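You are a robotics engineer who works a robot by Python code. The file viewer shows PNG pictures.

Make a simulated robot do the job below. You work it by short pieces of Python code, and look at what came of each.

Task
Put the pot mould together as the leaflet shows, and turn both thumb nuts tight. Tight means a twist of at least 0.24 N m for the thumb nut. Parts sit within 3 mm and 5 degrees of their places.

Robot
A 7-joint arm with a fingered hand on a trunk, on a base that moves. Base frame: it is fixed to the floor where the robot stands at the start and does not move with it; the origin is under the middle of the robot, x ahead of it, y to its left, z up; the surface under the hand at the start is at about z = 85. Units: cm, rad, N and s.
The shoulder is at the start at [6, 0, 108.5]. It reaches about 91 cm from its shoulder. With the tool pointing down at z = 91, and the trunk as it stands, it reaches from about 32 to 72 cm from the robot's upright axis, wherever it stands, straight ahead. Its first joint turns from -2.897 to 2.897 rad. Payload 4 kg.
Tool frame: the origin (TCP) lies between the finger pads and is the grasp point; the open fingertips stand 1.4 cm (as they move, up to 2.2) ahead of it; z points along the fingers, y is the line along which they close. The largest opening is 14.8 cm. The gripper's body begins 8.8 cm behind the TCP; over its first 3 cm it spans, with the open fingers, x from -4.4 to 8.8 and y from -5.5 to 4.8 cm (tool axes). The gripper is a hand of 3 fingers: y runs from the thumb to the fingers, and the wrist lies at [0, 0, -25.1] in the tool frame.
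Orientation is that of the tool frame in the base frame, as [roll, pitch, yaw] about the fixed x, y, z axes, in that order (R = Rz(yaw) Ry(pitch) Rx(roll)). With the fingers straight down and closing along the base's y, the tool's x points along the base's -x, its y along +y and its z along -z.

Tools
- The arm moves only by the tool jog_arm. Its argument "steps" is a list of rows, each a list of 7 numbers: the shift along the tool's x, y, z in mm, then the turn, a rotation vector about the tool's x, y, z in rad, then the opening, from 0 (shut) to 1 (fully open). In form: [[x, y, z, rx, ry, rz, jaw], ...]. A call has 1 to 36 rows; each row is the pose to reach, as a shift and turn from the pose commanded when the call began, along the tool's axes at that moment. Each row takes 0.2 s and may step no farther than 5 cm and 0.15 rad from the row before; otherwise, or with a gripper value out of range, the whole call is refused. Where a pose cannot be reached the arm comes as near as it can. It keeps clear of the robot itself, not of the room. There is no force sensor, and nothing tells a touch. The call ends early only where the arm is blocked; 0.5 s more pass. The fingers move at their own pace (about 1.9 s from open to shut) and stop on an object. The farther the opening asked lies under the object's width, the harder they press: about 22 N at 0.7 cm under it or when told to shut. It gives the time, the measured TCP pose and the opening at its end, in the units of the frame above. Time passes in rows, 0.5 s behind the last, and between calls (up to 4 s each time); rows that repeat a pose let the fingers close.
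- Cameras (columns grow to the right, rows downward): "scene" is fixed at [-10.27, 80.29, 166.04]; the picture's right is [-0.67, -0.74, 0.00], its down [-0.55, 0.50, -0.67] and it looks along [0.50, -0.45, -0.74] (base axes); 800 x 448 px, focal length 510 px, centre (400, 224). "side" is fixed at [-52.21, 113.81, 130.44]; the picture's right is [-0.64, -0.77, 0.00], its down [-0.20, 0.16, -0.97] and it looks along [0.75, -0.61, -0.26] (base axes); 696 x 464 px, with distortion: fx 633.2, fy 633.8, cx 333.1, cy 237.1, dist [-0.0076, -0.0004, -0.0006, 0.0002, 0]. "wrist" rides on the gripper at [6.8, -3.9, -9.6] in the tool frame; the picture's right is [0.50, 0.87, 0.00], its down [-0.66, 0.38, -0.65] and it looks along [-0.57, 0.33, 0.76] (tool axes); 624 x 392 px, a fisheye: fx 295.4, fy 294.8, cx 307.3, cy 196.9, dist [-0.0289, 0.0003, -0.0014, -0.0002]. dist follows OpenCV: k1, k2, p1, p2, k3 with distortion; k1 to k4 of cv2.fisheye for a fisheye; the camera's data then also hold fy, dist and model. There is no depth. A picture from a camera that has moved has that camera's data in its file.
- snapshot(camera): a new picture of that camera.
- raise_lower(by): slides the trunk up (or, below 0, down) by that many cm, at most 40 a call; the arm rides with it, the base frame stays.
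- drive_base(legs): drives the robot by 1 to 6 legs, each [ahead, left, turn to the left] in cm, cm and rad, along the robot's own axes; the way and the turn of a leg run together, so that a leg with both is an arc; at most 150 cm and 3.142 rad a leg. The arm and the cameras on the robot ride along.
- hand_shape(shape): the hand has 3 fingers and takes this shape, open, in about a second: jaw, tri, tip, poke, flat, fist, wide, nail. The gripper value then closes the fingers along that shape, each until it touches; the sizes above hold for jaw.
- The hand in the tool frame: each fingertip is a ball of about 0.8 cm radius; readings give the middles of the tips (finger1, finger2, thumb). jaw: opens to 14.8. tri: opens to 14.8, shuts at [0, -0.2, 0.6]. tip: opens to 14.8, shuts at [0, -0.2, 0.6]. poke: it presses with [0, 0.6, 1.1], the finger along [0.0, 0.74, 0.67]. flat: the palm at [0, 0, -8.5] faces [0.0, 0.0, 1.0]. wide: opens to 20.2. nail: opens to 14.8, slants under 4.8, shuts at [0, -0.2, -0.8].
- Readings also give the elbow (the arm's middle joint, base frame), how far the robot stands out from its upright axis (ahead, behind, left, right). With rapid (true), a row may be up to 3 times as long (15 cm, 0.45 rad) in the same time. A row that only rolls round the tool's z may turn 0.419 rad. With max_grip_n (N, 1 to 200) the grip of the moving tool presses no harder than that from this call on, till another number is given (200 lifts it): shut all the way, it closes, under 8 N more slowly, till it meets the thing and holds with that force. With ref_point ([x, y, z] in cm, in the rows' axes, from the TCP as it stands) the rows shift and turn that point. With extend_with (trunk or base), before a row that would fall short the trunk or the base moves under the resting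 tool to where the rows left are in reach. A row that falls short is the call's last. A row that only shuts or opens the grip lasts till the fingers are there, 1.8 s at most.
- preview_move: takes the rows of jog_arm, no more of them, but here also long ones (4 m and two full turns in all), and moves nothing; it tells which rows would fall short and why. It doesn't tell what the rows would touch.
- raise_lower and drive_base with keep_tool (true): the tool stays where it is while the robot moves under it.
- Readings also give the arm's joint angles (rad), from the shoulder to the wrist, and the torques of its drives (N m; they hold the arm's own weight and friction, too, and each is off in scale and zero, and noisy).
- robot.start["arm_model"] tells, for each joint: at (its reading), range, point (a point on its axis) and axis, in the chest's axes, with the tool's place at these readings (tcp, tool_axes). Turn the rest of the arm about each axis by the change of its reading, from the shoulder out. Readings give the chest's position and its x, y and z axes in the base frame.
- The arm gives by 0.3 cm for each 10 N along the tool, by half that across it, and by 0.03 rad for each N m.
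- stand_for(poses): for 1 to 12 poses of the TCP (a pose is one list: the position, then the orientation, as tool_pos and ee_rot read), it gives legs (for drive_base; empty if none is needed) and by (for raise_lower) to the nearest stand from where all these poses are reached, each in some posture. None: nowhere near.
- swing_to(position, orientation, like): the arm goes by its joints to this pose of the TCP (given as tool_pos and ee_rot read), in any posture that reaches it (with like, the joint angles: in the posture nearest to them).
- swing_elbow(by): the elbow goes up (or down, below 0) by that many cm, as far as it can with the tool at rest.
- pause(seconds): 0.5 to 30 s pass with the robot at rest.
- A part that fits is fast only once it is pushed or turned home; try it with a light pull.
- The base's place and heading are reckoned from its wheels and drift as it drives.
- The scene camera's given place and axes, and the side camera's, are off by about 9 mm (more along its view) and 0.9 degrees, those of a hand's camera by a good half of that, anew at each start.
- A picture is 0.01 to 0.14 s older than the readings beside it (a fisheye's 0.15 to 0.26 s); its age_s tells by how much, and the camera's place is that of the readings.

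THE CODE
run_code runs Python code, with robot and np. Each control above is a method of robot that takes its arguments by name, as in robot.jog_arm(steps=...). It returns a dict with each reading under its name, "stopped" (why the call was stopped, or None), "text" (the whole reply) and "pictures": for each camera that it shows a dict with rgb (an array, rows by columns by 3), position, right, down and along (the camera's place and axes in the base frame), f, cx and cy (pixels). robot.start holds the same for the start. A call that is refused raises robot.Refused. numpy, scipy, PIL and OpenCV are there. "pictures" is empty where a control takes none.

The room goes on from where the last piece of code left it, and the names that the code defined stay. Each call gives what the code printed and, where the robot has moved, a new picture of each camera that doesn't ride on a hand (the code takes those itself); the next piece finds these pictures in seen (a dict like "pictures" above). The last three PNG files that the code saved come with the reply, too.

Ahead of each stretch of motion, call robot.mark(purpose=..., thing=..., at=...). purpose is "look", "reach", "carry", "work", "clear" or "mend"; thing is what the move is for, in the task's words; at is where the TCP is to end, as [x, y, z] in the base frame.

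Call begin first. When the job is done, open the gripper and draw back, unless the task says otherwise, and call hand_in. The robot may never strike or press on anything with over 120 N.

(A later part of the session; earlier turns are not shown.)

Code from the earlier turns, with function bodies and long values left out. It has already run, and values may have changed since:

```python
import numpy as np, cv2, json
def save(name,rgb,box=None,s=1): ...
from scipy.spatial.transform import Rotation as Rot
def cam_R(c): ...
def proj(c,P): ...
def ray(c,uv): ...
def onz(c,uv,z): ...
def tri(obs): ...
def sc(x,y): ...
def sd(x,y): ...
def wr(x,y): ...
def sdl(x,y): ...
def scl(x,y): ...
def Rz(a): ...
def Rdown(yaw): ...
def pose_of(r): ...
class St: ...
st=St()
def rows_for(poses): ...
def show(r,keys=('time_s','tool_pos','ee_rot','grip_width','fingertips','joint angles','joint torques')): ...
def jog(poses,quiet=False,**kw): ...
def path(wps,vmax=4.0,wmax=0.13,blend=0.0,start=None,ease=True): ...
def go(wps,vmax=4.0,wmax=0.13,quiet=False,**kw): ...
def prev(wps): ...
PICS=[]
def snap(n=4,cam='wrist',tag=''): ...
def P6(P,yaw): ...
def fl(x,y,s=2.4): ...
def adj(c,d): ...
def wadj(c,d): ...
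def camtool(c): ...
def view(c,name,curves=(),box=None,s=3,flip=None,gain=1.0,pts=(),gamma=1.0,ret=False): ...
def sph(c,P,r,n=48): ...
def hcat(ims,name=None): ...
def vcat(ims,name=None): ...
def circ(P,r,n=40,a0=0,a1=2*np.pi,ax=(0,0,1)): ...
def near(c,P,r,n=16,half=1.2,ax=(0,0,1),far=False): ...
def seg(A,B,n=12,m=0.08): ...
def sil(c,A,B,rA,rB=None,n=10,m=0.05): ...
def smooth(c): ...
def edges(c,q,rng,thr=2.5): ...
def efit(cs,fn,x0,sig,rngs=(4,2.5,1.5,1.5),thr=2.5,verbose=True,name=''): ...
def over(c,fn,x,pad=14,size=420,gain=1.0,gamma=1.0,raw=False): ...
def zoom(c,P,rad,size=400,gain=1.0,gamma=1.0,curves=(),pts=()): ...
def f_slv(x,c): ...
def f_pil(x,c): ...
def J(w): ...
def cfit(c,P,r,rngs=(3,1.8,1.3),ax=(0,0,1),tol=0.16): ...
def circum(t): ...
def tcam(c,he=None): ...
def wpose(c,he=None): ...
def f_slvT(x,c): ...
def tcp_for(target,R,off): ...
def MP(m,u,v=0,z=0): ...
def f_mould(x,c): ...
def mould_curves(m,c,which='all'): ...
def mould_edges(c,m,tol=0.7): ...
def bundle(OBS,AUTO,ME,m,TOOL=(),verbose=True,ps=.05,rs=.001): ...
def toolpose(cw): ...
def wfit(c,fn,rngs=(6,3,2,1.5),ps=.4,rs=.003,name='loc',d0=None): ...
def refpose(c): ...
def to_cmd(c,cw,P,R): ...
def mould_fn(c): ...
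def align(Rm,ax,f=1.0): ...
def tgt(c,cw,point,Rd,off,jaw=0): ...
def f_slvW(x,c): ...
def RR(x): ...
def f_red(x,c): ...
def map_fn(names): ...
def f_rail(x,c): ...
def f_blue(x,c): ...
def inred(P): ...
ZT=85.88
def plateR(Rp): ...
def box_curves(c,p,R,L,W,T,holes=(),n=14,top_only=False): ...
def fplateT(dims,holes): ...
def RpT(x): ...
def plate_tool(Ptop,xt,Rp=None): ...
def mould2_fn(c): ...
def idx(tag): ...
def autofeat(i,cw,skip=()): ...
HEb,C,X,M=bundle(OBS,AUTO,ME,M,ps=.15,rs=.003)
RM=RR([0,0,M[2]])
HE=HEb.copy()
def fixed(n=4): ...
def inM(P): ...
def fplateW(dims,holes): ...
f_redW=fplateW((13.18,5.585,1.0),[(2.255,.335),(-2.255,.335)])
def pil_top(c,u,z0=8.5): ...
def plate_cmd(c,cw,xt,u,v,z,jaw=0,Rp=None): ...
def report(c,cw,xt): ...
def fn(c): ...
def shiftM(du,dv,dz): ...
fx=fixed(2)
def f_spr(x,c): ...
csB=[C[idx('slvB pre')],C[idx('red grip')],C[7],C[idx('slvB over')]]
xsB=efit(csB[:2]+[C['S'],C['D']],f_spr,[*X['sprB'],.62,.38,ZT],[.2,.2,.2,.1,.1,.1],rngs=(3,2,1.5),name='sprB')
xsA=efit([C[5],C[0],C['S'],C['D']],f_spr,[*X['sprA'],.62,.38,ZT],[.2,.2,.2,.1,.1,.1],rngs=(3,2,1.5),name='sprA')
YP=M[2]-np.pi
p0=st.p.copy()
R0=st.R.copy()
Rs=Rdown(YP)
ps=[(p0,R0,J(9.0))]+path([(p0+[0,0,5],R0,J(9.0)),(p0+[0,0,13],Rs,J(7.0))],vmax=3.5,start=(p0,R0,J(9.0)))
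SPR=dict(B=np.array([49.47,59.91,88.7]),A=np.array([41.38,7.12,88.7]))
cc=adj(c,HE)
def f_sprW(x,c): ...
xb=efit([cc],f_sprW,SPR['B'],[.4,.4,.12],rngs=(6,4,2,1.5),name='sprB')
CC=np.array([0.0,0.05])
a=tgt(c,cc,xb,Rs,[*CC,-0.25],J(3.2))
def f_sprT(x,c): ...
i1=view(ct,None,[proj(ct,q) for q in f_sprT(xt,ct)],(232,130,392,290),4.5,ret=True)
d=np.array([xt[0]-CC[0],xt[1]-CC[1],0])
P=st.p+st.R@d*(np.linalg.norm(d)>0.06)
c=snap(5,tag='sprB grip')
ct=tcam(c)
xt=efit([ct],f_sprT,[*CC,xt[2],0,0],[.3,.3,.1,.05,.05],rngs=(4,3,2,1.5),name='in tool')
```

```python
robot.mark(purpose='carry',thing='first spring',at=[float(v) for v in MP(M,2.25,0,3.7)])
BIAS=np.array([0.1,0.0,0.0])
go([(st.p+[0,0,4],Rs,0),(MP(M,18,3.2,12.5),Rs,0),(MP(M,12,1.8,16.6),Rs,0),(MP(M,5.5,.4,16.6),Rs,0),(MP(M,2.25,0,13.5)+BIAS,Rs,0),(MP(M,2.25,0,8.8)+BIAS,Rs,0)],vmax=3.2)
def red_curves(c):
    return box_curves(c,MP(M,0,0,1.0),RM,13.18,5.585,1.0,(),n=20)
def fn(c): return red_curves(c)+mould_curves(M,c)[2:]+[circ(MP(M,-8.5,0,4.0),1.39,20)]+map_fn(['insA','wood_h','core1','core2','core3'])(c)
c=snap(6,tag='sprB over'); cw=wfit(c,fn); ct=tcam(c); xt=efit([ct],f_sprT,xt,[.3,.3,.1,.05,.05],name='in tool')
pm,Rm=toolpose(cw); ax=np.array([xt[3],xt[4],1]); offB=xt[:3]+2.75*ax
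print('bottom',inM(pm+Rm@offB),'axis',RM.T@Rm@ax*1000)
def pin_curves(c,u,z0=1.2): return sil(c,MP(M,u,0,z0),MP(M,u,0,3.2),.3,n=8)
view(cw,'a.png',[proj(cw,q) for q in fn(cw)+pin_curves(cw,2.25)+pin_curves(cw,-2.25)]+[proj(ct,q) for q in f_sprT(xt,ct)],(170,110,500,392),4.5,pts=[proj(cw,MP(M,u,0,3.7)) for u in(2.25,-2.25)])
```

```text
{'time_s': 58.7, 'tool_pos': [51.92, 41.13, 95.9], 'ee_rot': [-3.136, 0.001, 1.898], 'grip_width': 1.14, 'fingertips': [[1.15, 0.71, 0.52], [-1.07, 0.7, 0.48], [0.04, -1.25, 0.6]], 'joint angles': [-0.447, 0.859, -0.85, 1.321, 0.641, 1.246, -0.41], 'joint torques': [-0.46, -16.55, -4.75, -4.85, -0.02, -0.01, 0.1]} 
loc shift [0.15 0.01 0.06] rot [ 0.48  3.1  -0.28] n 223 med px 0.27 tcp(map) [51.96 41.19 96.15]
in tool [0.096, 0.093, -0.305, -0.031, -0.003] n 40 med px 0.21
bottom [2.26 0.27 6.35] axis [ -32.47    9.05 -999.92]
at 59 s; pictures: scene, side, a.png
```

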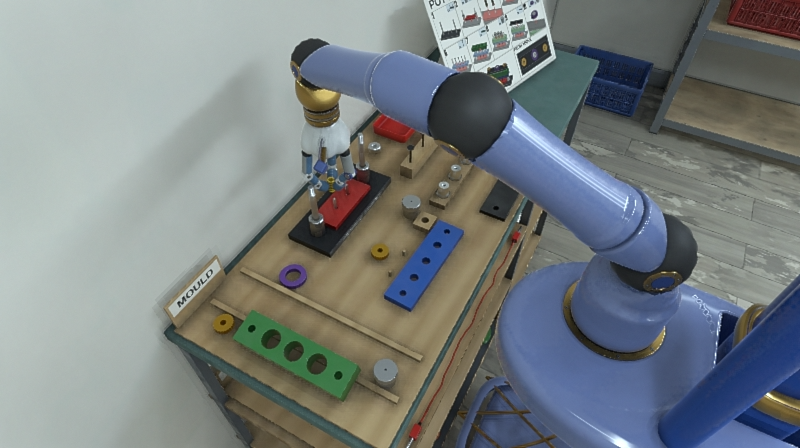

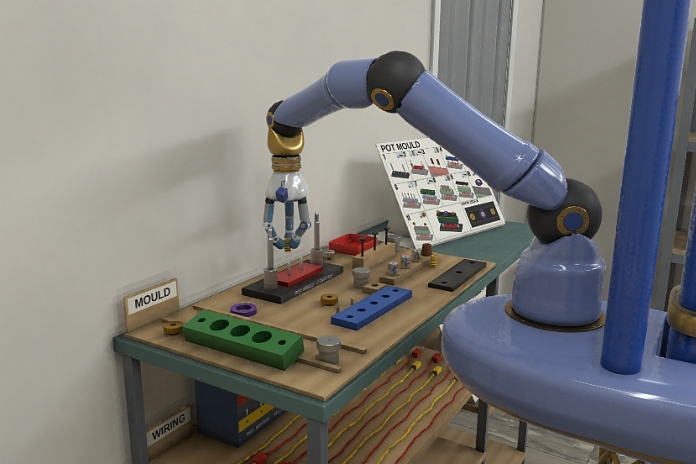

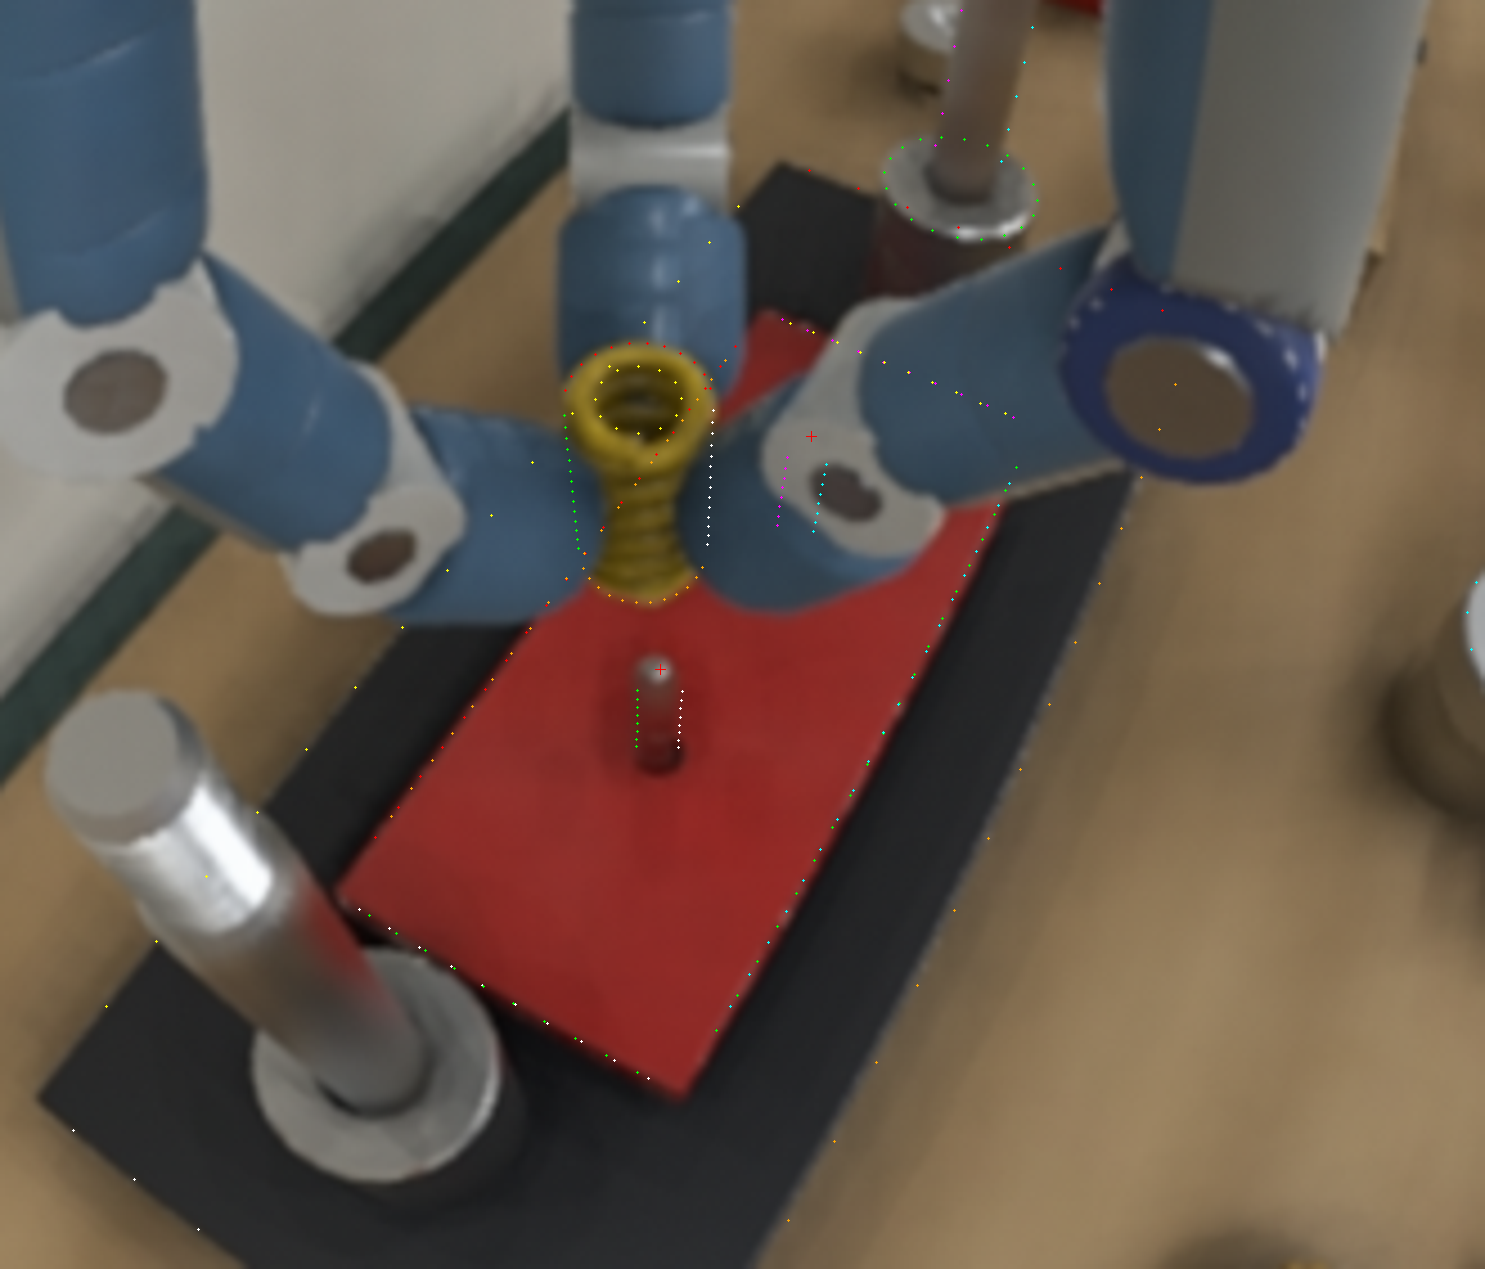

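```python
Rd=align(Rm,[xt[3]*.5,xt[4]*.5,1]); offB=xt[:3]+2.75*np.array([xt[3]*.7,xt[4]*.7,1])
a=tgt(c,cw,MP(M,2.25,0,4.3),Rd,offB); b=tgt(c,cw,MP(M,2.25,0,1.12),Rd,offB)
jog(path([a],vmax=1.2)+path([b],vmax=0.7,start=a,ease=False))
c=snap(5,tag='sprB down'); ct=tcam(c); xt2=efit([ct],f_sprT,xt,[.3,.3,.3,.05,.05],name='in tool')
view(ct,'a.png',[],(170,110,500,392),3.5)
FD={8.2:((292,494),(331,653),(1212,497),(1181,654)),6.75:((273,492),(358,640),(1245,496),(1144,639)),5.92:((287,494),(393,633),(1237,496),(1086,613)),3.8:((350,494),(486,606),(1171,497),(992,578)),2.8:((397,489),(538,589),(1129,495),(944,559)),1.85:((438,481),(581,574),(1077,484),(893,540))}
DIRS=[np.array([.866,.5,0]),np.array([-.866,.5,0]),np.array([0,-1.,0])]
FJ={}
for r_,q in FD.items():
    o=[]
    for k,uv in enumerate(q):
        e=DIRS[0] if k<2 else DIRS[2]; n_=np.array([.5,-.866,0]) if k<2 else np.array([1.,0,0])
        d=ray(ct,fl(*uv))[0]; t=(0.88-ct['position']@n_)/(d@n_); Pq=ct['position']+t*d; o.append((Pq@e,Pq[2]))
    FJ[r_]=np.array(o); print(r_,np.round(o,2).tolist())
```

```text
{'time_s': 60.6, 'tool_pos': [51.54, 41.03, 90.88], 'ee_rot': [3.134, -0.014, 1.899], 'grip_width': 1.17, 'fingertips': [[1.15, 0.71, 0.52], [-1.07, 0.7, 0.48], [-0.02, -1.22, 0.56]], 'joint angles': [-0.428, 0.897, -0.792, 1.407, 0.686, 1.117, -0.457], 'joint torques': [0.3, -13.94, -3.5, -2.93, -0.09, 0.48, 0.01]} 
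in tool [-0.005, 0.181, -0.214, 0.001, -0.017] n 38 med px 0.26
8.2 [[6.7, -4.78], [7.8, -1.66], [6.61, -4.72], [7.82, -1.69]]
6.75 [[6.9, -4.93], [7.28, -1.69], [6.97, -4.95], [7.14, -1.67]]
5.92 [[6.76, -4.81], [6.74, -1.51], [6.88, -4.9], [6.11, -1.68]]
3.8 [[6.06, -4.4], [5.24, -1.19], [6.16, -4.45], [4.56, -1.54]]
2.8 [[5.5, -4.16], [4.38, -1.05], [5.68, -4.2], [3.77, -1.49]]
1.85 [[4.99, -4.01], [3.66, -0.96], [5.02, -4.01], [2.93, -1.41]]
at 61 s; pictures: scene, side, a.png
```

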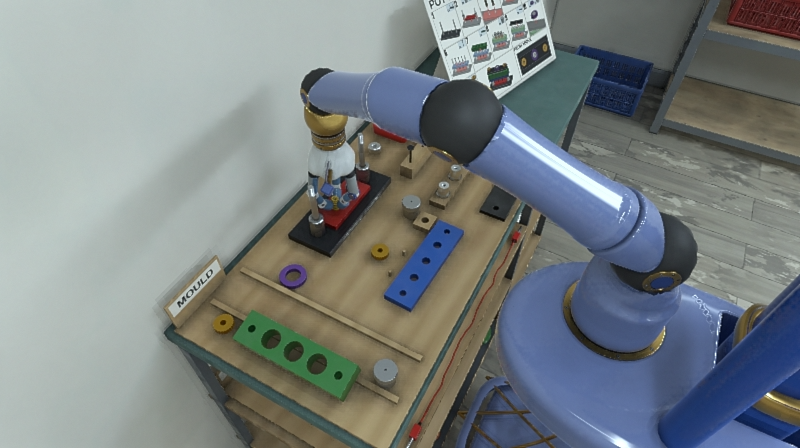

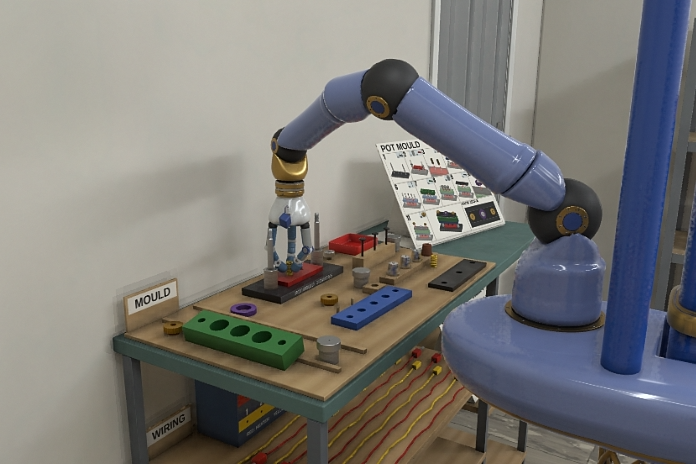

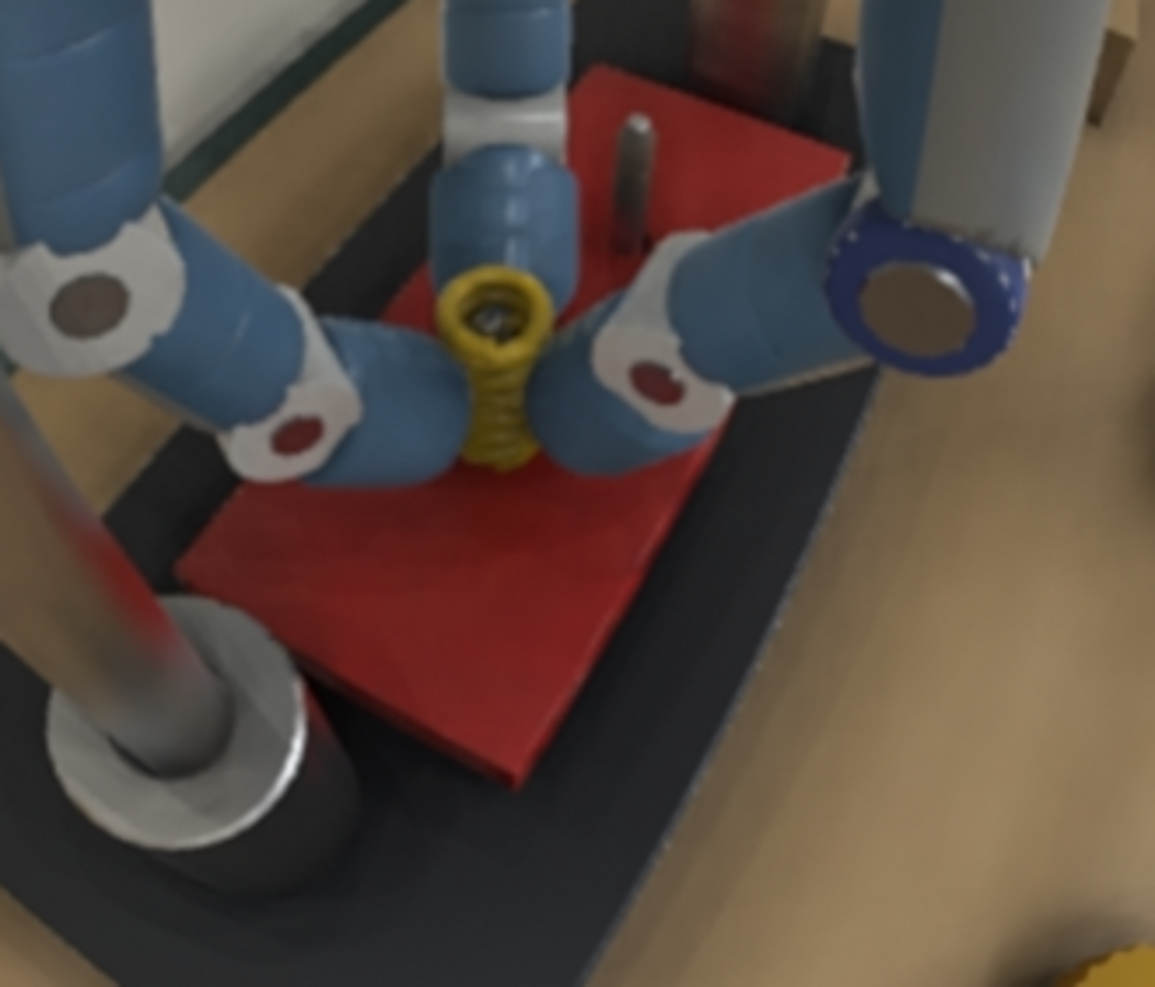

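```python
rs_=sorted(FJ)
def hand_pts(r):
    f=np.array([[np.interp(r,[0.8]+rs_,[FJ[1.85][k,j]-((0.55,0.8,0.6,0.9)[k] if j==0 else 0)]+[FJ[q][k,j] for q in rs_]) for j in(0,1)] for k in range(4)])
    out=[];rad=[]
    for k,e in enumerate(DIRS):
        kn,dj=(f[0],f[1]) if k<2 else (f[2],f[3])
        ch=[(3.4,-8.8),kn,dj,(r,0.55)]
        for a,b,ra,rb in zip(ch[:-1],ch[1:],(1.05,1.0,1.0),(1.05,0.95,0.85)):
            for t in np.linspace(0,1,7):
                q=np.array(a)*(1-t)+np.array(b)*t; out.append(e*q[0]+[0,0,q[1]]); rad.append(ra*(1-t)+rb*t)
    for a in np.arange(0,2*np.pi,np.pi/6):
        for rr,z in((3.3,-9.9),(1.7,-9.6),(0,-9.6)): out.append(np.array([rr*np.cos(a),rr*np.sin(a),z])); rad.append(1.1)
    out+= [np.array([7.3,-4.2,-10.5]),np.array([5.2,-3,-10.7])]; rad+=[1.7,.7]
    return np.array(out),np.array(rad)
def d_cyl(Q,c,r,z0,z1):
    a=np.hypot(Q[:,0]-c[0],Q[:,1]-c[1])-r; b=np.maximum(z0-Q[:,2],Q[:,2]-z1)
    return np.hypot(np.maximum(a,0),np.maximum(b,0))+np.minimum(np.maximum(a,b),0)
def d_box(Q,ctop,Rb,L,W,T):
    q=np.abs((Q-ctop)@Rb+[0,0,T/2])-np.array([L,W,T])/2
    return np.linalg.norm(np.maximum(q,0),axis=1)+np.minimum(q.max(1),0)
def cyl(c,r,z1,z0=ZT): return lambda Q: d_cyl(Q,c,r,z0,z1)
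def box(c,a,L,W,T): return lambda Q: d_box(Q,np.array(c),RR([0,0,a]) if np.isscalar(a) else a,L,W,T)
for k in('core1','core2','core3','pot','ej1','ej2','ej3','insA','insB','insC','nutA','wood_h','top_h2','blue_h3'): print(k,inM(X[k]))
cw3=C[3]
print('core rack',[inM(onz(cw3,fl(*q),87.28)) for q in((745,764),(712,829),(1218,886))], [inM(onz(C[0],wr(*q),87.28)) for q in((577,243),(571,283),(881,307))])
print('ej rack',[inM(tri([(C['S'],sc(*a)),(C['D'],sd(*b))])[0]) for a,b in(((877,298),(893,264)),((915,311),(937,271)),((1029,175),(1073,207)))])
OB={'wall':lambda Q: 11.4-((Q-MP(M,0,0))@(-RM[:,1])),'board':lambda Q:Q[:,2]-ZT,
 'base':box(MP(M,0,0,0),M[2],23.92,10,1.46),'pilL':cyl(MP(M,8.5),.6,M[3]+12.6),'pilR':cyl(MP(M,-8.5),.6,M[3]+12.6),
 'slvL':cyl(MP(M,8.5),1.4,M[3]+4),'slvR':cyl(MP(M,-8.5),1.4,M[3]+4),'red':box(MP(M,0,0,1),M[2],13.2,5.6,1),
 'pot':cyl(X['pot'],1.2,89.85),'crack':box([*((X['core2']+X['core3'])[:2]/2),87.3],M[2],24.5,3.9,1.4),
 'erack':box([*X['ej2'][:2],89.3],M[2],17,3.2,3.4),'woodb':box(X['wood_h'],M[2],3.9,3.9,1.4),
 'blue':box(X['blue_h3'],1.854,21.05,5.64,1.4),'top':box(X['top_h2'],np.arctan2(*(X['top_h1']-X['top_h3'])[[1,0]]),21.05,5.64,1.0),
 'ring':cyl(X['ring'],2.45,86.9),'nutA':cyl(X['nutA'],1.7,87.5),'nutB':cyl(X['nutB'],1.7,87.5),'bush':cyl(X['bush'],1.3,87.9)}
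for k in('core1','core2','core3'): OB[k]=cyl(X[k],1.2,89.9)
for k in('ej1','ej2','ej3'): OB[k]=cyl(X[k],.8,93.0)
for k in('insA','insB','insC'): OB[k]=cyl(X[k],1.9,89.65)
def clear(P,R,r,skip=(),n=3):
    Q,rad=hand_pts(r); Q=np.asarray(P)+Q@R.T
    d=sorted((round(float((f(Q)-rad).min()),2),k) for k,f in OB.items() if k not in skip); return d[:n]
for dy in(-.6,-.4,-.3,-.2,-.1,0,.1,.3,.6,1.05):
    print(dy,clear(SPR['A']+[0,0,-.1],Rdown(YP+dy),2.2),clear(MP(M,-2.25,0,3.7),Rdown(YP+dy),2.2,n=2))
```

```text
core1 [-12.98 -16.99   2.5 ]
core2 [-18.98 -16.99   2.51]
core3 [-24.98 -16.99   2.5 ]
pot [-31.01 -17.     2.39]
ej1 [-16.99  -6.95   5.57]
ej2 [-22.98  -6.94   5.52]
ej3 [-29.    -6.96   5.57]
insA [ -5.75 -13.14   2.2 ]
insB [ 28.33 -26.52   2.22]
insC [-34.46  -6.26   2.17]
nutA [  6.77 -13.01   0.1 ]
wood_h [ -4.48 -16.99  -0.12]
top_h2 [-23.38 -28.22  -0.51]
blue_h3 [  4.65 -21.78  -0.09]
core rack [array([-10.06, -15.33,  -0.08]), array([ -9.96, -18.64,  -0.08]), array([-33.72, -14.96,  -0.08])] [array([-34.15, -18.96,  -0.08]), array([-34.07, -15.71,  -0.08]), array([-10.43, -18.94,  -0.08])]
ej rack [array([-15.28,  -5.4 ,   1.23]), array([-15.37,  -8.08,   1.24]), array([-31.03,  -8.51,   1.23])]
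-0.6 [(-1.54, 'core3'), (-0.1, 'crack'), (1.32, 'board')] [(-0.5, 'pilR'), (0.18, 'slvR')]
-0.4 [(-1.22, 'core3'), (-0.1, 'crack'), (1.13, 'pot')] [(-0.37, 'pilR'), (0.22, 'slvR')]
-0.3 [(-0.82, 'core3'), (-0.07, 'crack'), (0.75, 'pot')] [(0.01, 'pilR'), (0.36, 'slvR')]
-0.2 [(-0.43, 'core3'), (-0.01, 'crack'), (0.38, 'pot')] [(0.47, 'pilR'), (0.58, 'slvR')]
-0.1 [(-0.05, 'core3'), (0.05, 'pot'), (0.08, 'crack')] [(0.86, 'slvR'), (0.97, 'pilR')]
0 [(-0.22, 'pot'), (0.2, 'crack'), (0.31, 'core3')] [(1.17, 'slvR'), (1.3, 'red')]
0.1 [(-0.38, 'pot'), (0.08, 'crack'), (0.65, 'core3')] [(1.3, 'red'), (1.49, 'pilR')]
0.3 [(-0.34, 'pot'), (-0.07, 'crack'), (1.25, 'core3')] [(1.3, 'red'), (1.61, 'pilR')]
0.6 [(-0.1, 'crack'), (0.48, 'pot'), (1.0, 'core3')] [(1.3, 'red'), (1.47, 'pilR')]
1.05 [(-0.58, 'core3'), (-0.1, 'crack'), (1.32, 'board')] [(1.3, 'red'), (1.45, 'pilR')]
at 61 s; pictures: none, as the robot has not moved
```

```python
OB['erack']=box([*X['ej2'][:2],88.6],M[2],16,3.1,2.7)
OB['spL']=cyl(MP(M,2.25),.75,M[3]+3.9)
def rj(j): return j*14.8/2+0.8
def pcheck(ps,skip=(),rheld=None,held=None):
    """least clearance along a list of poses (sub-sampled); held = (points in tool, radius)"""
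    best={}; prev_=(st.p,st.R,st.jaw)
    for q in ps:
        rv=Rot.from_matrix(prev_[1].T@q[1]).as_rotvec()
        for t in(.33,.66,1):
            P=prev_[0]*(1-t)+q[0]*t; R=prev_[1]@Rot.from_rotvec(rv*t).as_matrix(); r=rheld if rheld else rj(prev_[2]*(1-t)+q[2]*t)
            Q,rad=hand_pts(r)
            if held is not None: Q=np.vstack([Q,held[0]]); rad=np.concatenate([rad,np.full(len(held[0]),held[1])])
            Q=P+Q@R.T
            for k,f in OB.items():
                if k not in skip: best[k]=min(best.get(k,99),float((f(Q)-rad).min()))
        prev_=q
    o=sorted((round(v,2),k) for k,v in best.items()); print('clearance',o[:5]); return o[0][0]
Rs2=Rdown(YP+0.62)
p0=st.p.copy(); R0=st.R.copy()
s0=(p0,R0,J(2.9))
ps1=[s0]+path([(p0+[0,0,3.5],Rs,J(3.0))],vmax=2,start=s0,ease=False)
ps2=path([(MP(M,0.3,-3,9.5),Rs,J(3.0)),(MP(M,-2,-10,10.5),Rs,J(3.0)),(MP(M,-22,-20,9),Rs2,J(3.0)),(SPR['A']+[0,0,4],Rs2,J(3.0))],start=ps1[-1])
assert pcheck(ps1+ps2,skip=('spL',))>0.6
robot.mark(purpose='clear',thing='first spring',at=[float(v) for v in ps1[-1][0]]); jog(ps1,quiet=True)
robot.mark(purpose='reach',thing='second spring',at=[41.4,7.1,88.8]); jog(ps2)
c=snap(6,tag='sprA pre'); cc=adj(c,HE)
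cw=wfit(c,map_fn(['core3','top_h1','top_h2','top_h3','insC']))
xb=efit([cw],f_sprW,SPR['A'],[.4,.4,.08],rngs=(6,4,2,1.5),name='sprA')
view(cw,'a.png',[proj(cw,q) for q in f_sprW(xb,cw)+map_fn(['core3','top_h1','top_h2','top_h3','insC'])(cw)],s=2.4)
```

```text
clearance [(1.05, 'red'), (1.1, 'slvL'), (1.2, 'pilL'), (2.05, 'base'), (2.08, 'core3')]
{'time_s': 65.4, 'tool_pos': [41.29, 7.01, 92.8], 'ee_rot': [-3.139, -0.002, 2.517], 'grip_width': 3.07, 'fingertips': [[1.97, 1.1, 0.47], [-1.89, 1.1, 0.51], [-0.09, -2.29, 0.54]], 'joint angles': [0.145, 0.609, -0.787, 1.826, 0.527, 0.932, -1.766], 'joint torques': [-0.35, -11.77, -3.6, -5.18, 0.04, -0.05, 0.07]} 
loc shift [0.12 0.09 0.  ] rot [ 2.93  1.69 -0.04] n 48 med px 0.26 tcp(map) [41.21  7.04 92.81]
sprA [41.433, 7.105, 88.698] n 55 med px 0.36
at 65 s; pictures: scene, side, a.png
```

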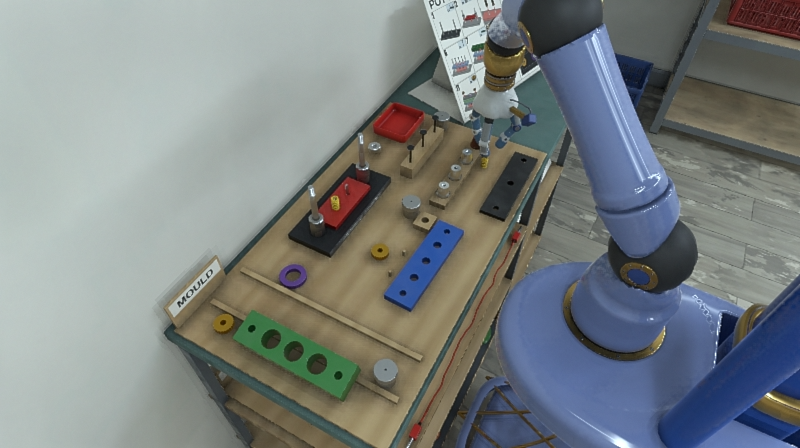

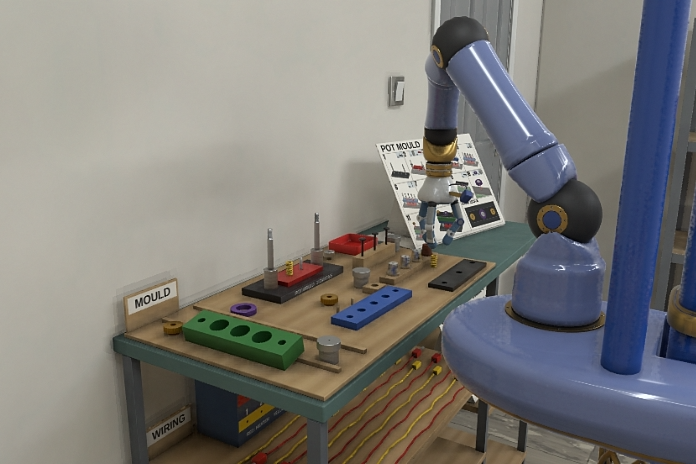

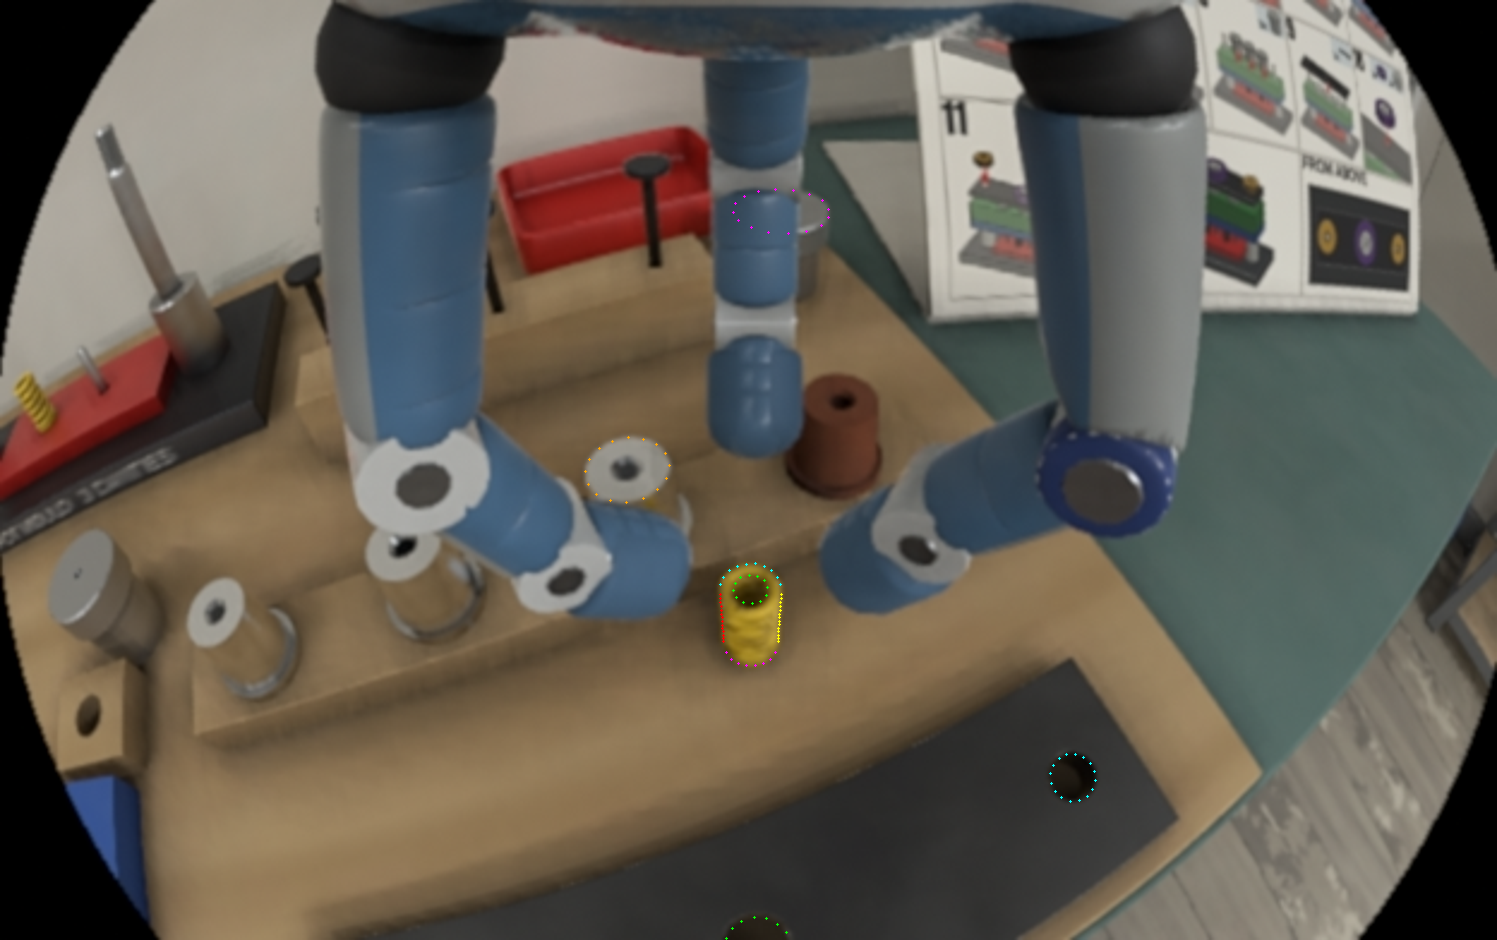

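```python
a=tgt(c,cw,xb,Rs2,[*CC,0.05],J(2.7))
jog(path([a],vmax=1.4))
c=snap(5,tag='sprA at'); ct=tcam(c); xt=efit([ct],f_sprT,[0,0,0.05,0,0],[.3,.3,.08,.004,.004],rngs=(6,3,2,1.5),name='in tool')
i1=view(ct,None,[proj(ct,q) for q in f_sprT(xt,ct)],(232,130,392,290),4.5,ret=True)
d=np.array([xt[0]-CC[0],xt[1]-CC[1],0]); assert np.linalg.norm(d)<0.4
P=st.p+st.R@d*(np.linalg.norm(d)>0.06)
jog([(P,st.R,J(2.3)),(P,st.R,0.0)],max_grip_n=8)
c=snap(5,tag='sprA grip'); ct=tcam(c); xt=efit([ct],f_sprT,[*CC,xt[2],0,0],[.3,.3,.1,.05,.05],rngs=(4,3,2,1.5),name='in tool')
hcat([i1,view(ct,None,[proj(ct,q) for q in f_sprT(xt,ct)],(232,130,392,290),4.5,ret=True)],'a.png')
```

```text
{'time_s': 66.5, 'tool_pos': [41.47, 6.98, 88.82], 'ee_rot': [-3.14, 0.002, 2.516], 'grip_width': 2.69, 'fingertips': [[1.99, 1.07, 0.62], [-1.78, 1.02, 0.62], [-0.01, -2.05, 0.6]], 'joint angles': [0.192, 0.675, -0.721, 1.847, 0.583, 0.845, -1.803], 'joint torques': [-0.46, -13.19, -3.67, -4.28, 0.05, -0.05, 0.03]} 
in tool [0.065, 0.098, 0.316, -0.004, 0.003] n 63 med px 0.29
{'time_s': 68.4, 'tool_pos': [41.46, 7.0, 88.83], 'ee_rot': [-3.141, -0.002, 2.516], 'grip_width': 1.89, 'fingertips': [[1.24, 0.71, 0.44], [-1.1, 0.64, 0.48], [-0.02, -1.5, 0.5]], 'joint angles': [0.19, 0.675, -0.723, 1.848, 0.583, 0.843, -1.803], 'joint torques': [-0.09, -13.14, -3.53, -4.4, -0.01, 0.08, 0.05]} 
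in tool [-0.054, 0.006, 0.323, 0.008, 0.005] n 40 med px 0.29
at 68 s; pictures: scene, side, a.png
```

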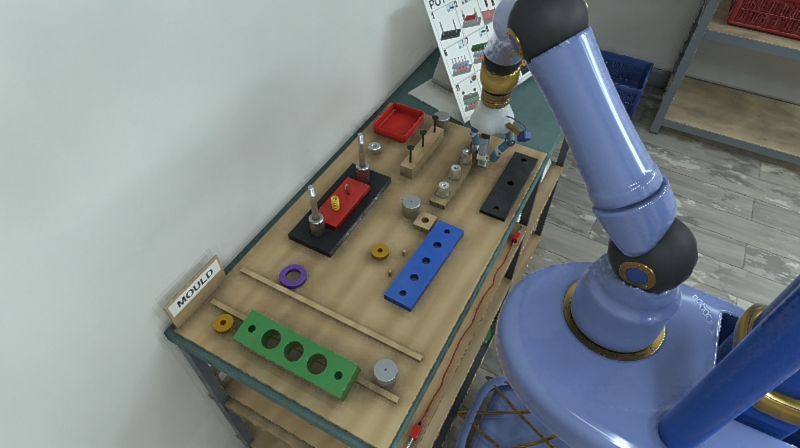

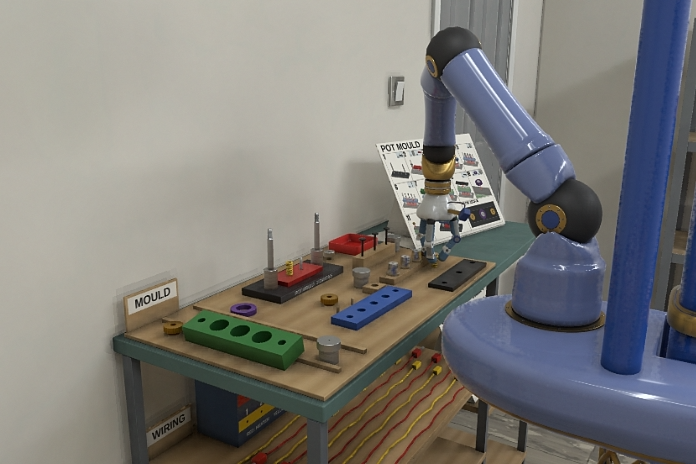

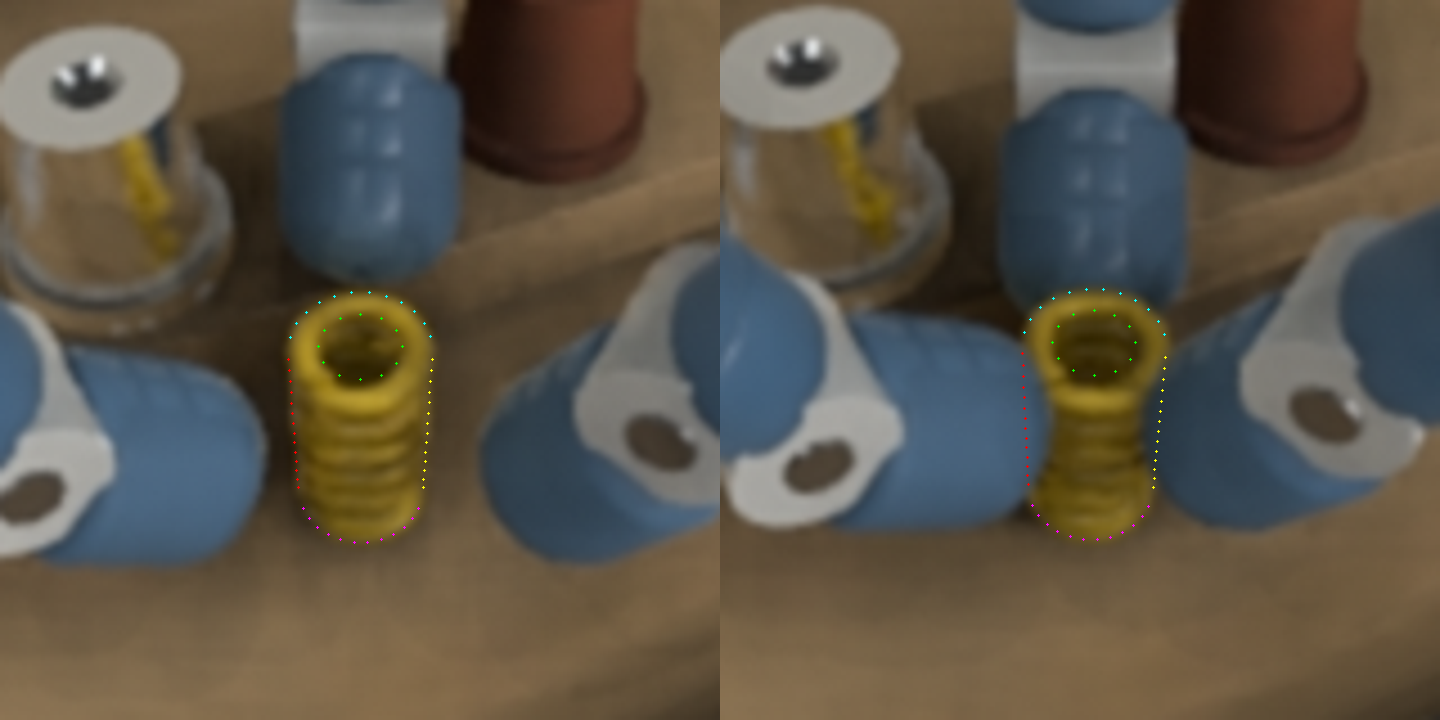

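```python
r=robot.pause(seconds=0.5); show(r); st.last=r
c=snap(5,tag='sprA grip2'); ct=tcam(c); xt=efit([ct],f_sprT,xt,[.3,.3,.1,.05,.05],rngs=(4,3,2,1.5),name='in tool')
hcat([view(tcam(PICS[idx('sprB grip')]),None,[],(232,130,392,290),4.5,ret=True),view(ct,None,[],(232,130,392,290),4.5,ret=True)],'a.png')
```

```text
{'time_s': 68.9, 'tool_pos': [41.46, 7.0, 88.83], 'ee_rot': [-3.141, -0.002, 2.516], 'grip_width': 1.83, 'fingertips': [[1.24, 0.71, 0.44], [-1.1, 0.64, 0.48], [-0.01, -1.37, 0.41]], 'joint angles': [0.19, 0.675, -0.723, 1.848, 0.583, 0.843, -1.803], 'joint torques': [0.0, -12.82, -3.53, -4.54, 0.01, 0.04, 0.04]} 
in tool [-0.09, 0.029, 0.379, 0.002, -0.011] n 40 med px 0.33
at 69 s; pictures: scene, side, a.png
```

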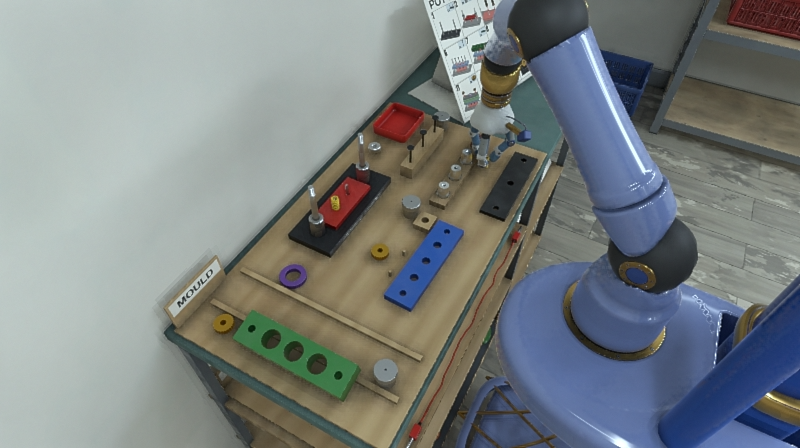

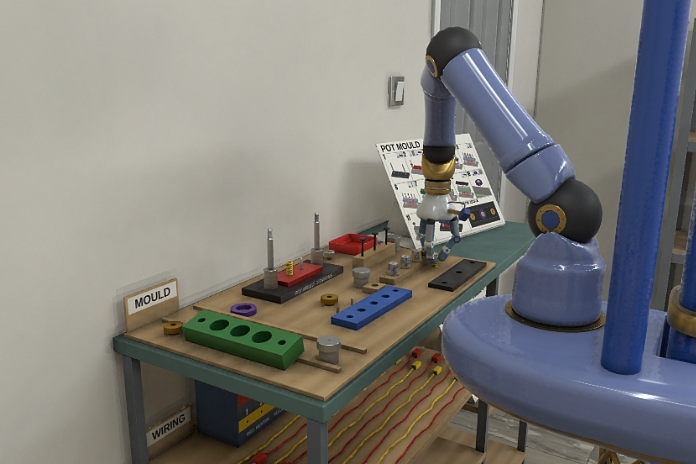

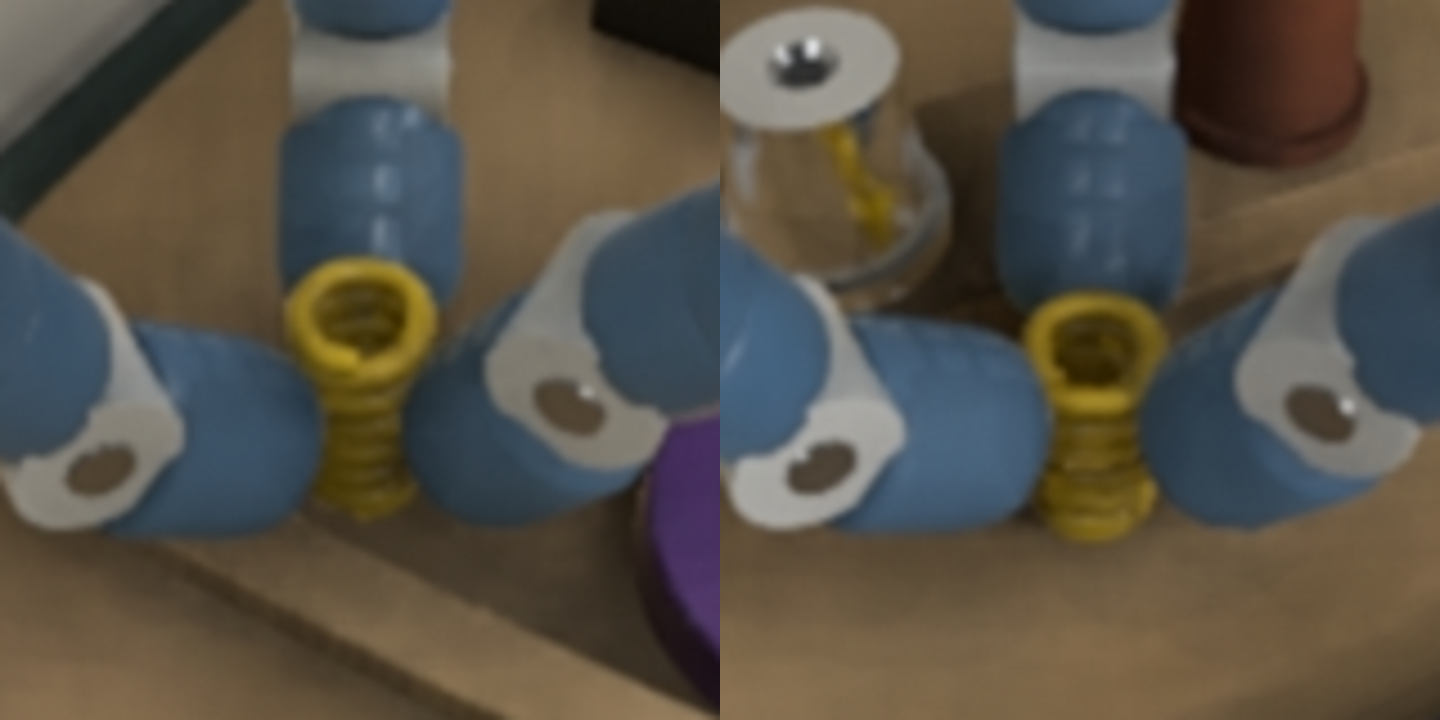

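```python
robot.mark(purpose='carry',thing='second spring',at=[float(v) for v in MP(M,-2.25,0,4.2)])
go([(st.p+[0,0,1.5],st.R,0)],vmax=0.6)
c=snap(5,tag='sprA lift'); ct=tcam(c); xt=efit([ct],f_sprT,xt,[.3,.3,.1,.05,.05],rngs=(4,3,2,1.5),name='in tool')
view(ct,'a.png',[proj(ct,q) for q in f_sprT(xt,ct)],(232,130,392,290),4.5)
```

```text
{'time_s': 70.1, 'tool_pos': [41.26, 7.2, 90.26], 'ee_rot': [-3.141, -0.002, 2.516], 'grip_width': 1.77, 'fingertips': [[1.24, 0.71, 0.44], [-1.01, 0.6, 0.43], [-0.01, -1.37, 0.41]], 'joint angles': [0.175, 0.646, -0.74, 1.845, 0.555, 0.871, -1.78], 'joint torques': [0.01, -12.62, -3.64, -4.61, -0.02, 0.04, 0.05]} 
in tool [-0.08, 0.055, 0.403, 0.01, -0.031] n 39 med px 0.33
at 70 s; pictures: scene, side, a.png
```

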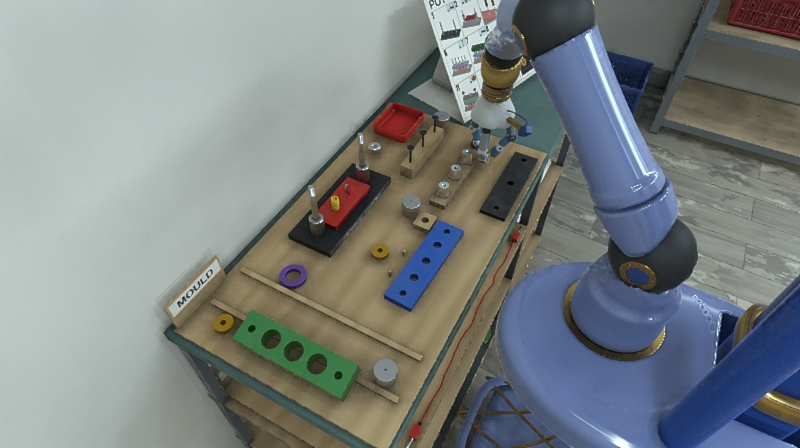

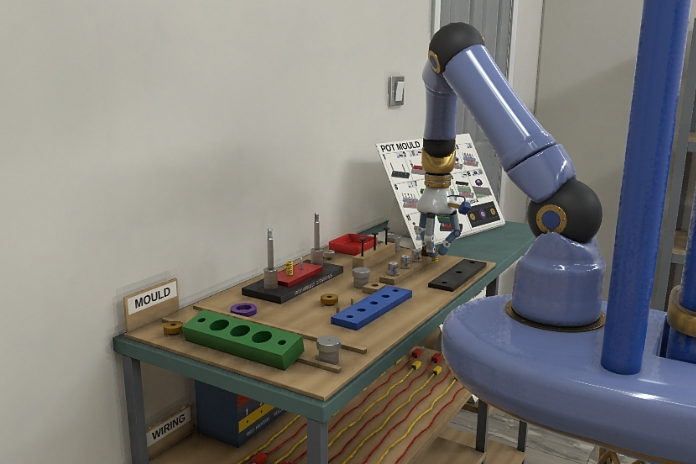

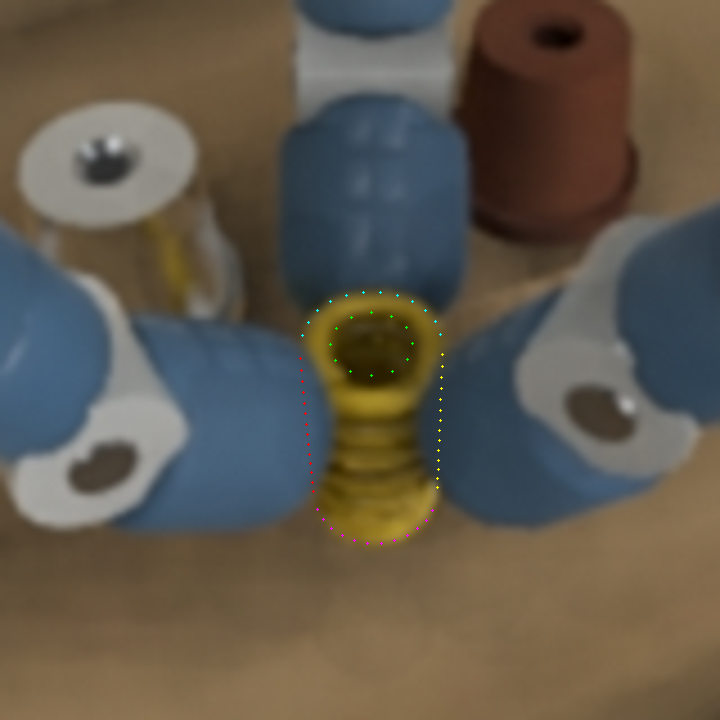

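```python
for dy in(.62,.8,.95,1.05,1.2): print(dy,clear(MP(M,-2.25,0,4.2),Rdown(YP+dy),2.2))
Rs3=Rdown(YP+1.0)
ps=path([(st.p+[0,0,4.5],st.R,0),(MP(M,-14,-17,10.5),Rdown(YP+.8),0),(MP(M,-2,-8,10.5),Rs3,0),(MP(M,-1.8,-2,10),Rs3,0),(MP(M,-2.25,0,9.2),Rs3,0)],vmax=3.0)
assert pcheck(ps,rheld=1.35,held=(np.array([[0,0,2.5]]),.8))>0.5
jog(ps)
def fn(c): return red_curves(c)+mould_curves(M,c)+[circ(MP(M,u,0,4.0),1.39,20) for u in(8.5,-8.5)]
c=snap(6,tag='sprA over'); cw=wfit(c,fn); ct=tcam(c); xt=efit([ct],f_sprT,xt,[.3,.3,.1,.05,.05],name='in tool')
pm,Rm=toolpose(cw); ax=np.array([xt[3],xt[4],1]); offB=xt[:3]+2.75*ax
print('bottom',inM(pm+Rm@offB),'axis',RM.T@Rm@ax*1000)
view(cw,'a.png',[proj(cw,q) for q in fn(cw)+pin_curves(cw,-2.25)]+[proj(ct,q) for q in f_sprT(xt,ct)],(130,110,460,392),4.5,pts=[proj(cw,MP(M,u,0,3.7)) for u in(2.25,-2.25)])
```

```text
0.62 [(-0.05, 'spL'), (1.72, 'pilR'), (1.8, 'red')]
0.8 [(0.18, 'spL'), (1.8, 'red'), (1.86, 'pilR')]
0.95 [(0.53, 'spL'), (1.72, 'pilR'), (1.8, 'red')]
1.05 [(0.81, 'spL'), (1.46, 'pilR'), (1.8, 'red')]
1.2 [(0.68, 'pilR'), (1.24, 'spL'), (1.55, 'slvR')]
clearance [(1.2, 'core3'), (1.22, 'crack'), (1.53, 'board'), (1.64, 'pot'), (1.83, 'pilR')]
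{'time_s': 73.7, 'tool_pos': [53.36, 36.66, 96.43], 'ee_rot': [-3.138, 0.0, 2.898], 'grip_width': 1.77, 'fingertips': [[1.19, 0.53, 0.37], [-1.01, 0.6, 0.43], [0.0, -1.41, 0.51]], 'joint angles': [-0.244, 0.782, -0.623, 1.307, 0.456, 1.197, -1.382], 'joint torques': [-0.43, -16.37, -3.62, -5.39, 0.04, 0.01, 0.03]} 
loc shift [ 0.03  0.13 -0.21] rot [ 0.49 -2.49 -0.11] n 193 med px 0.26 tcp(map) [53.37 36.76 96.3 ]
in tool [-0.115, 0.033, 0.459, 0.008, -0.014] n 39 med px 0.23
bottom [-2.46  0.19  5.74] axis [  -8.34   15.18 -999.97]
at 74 s; pictures: scene, side, a.png
```

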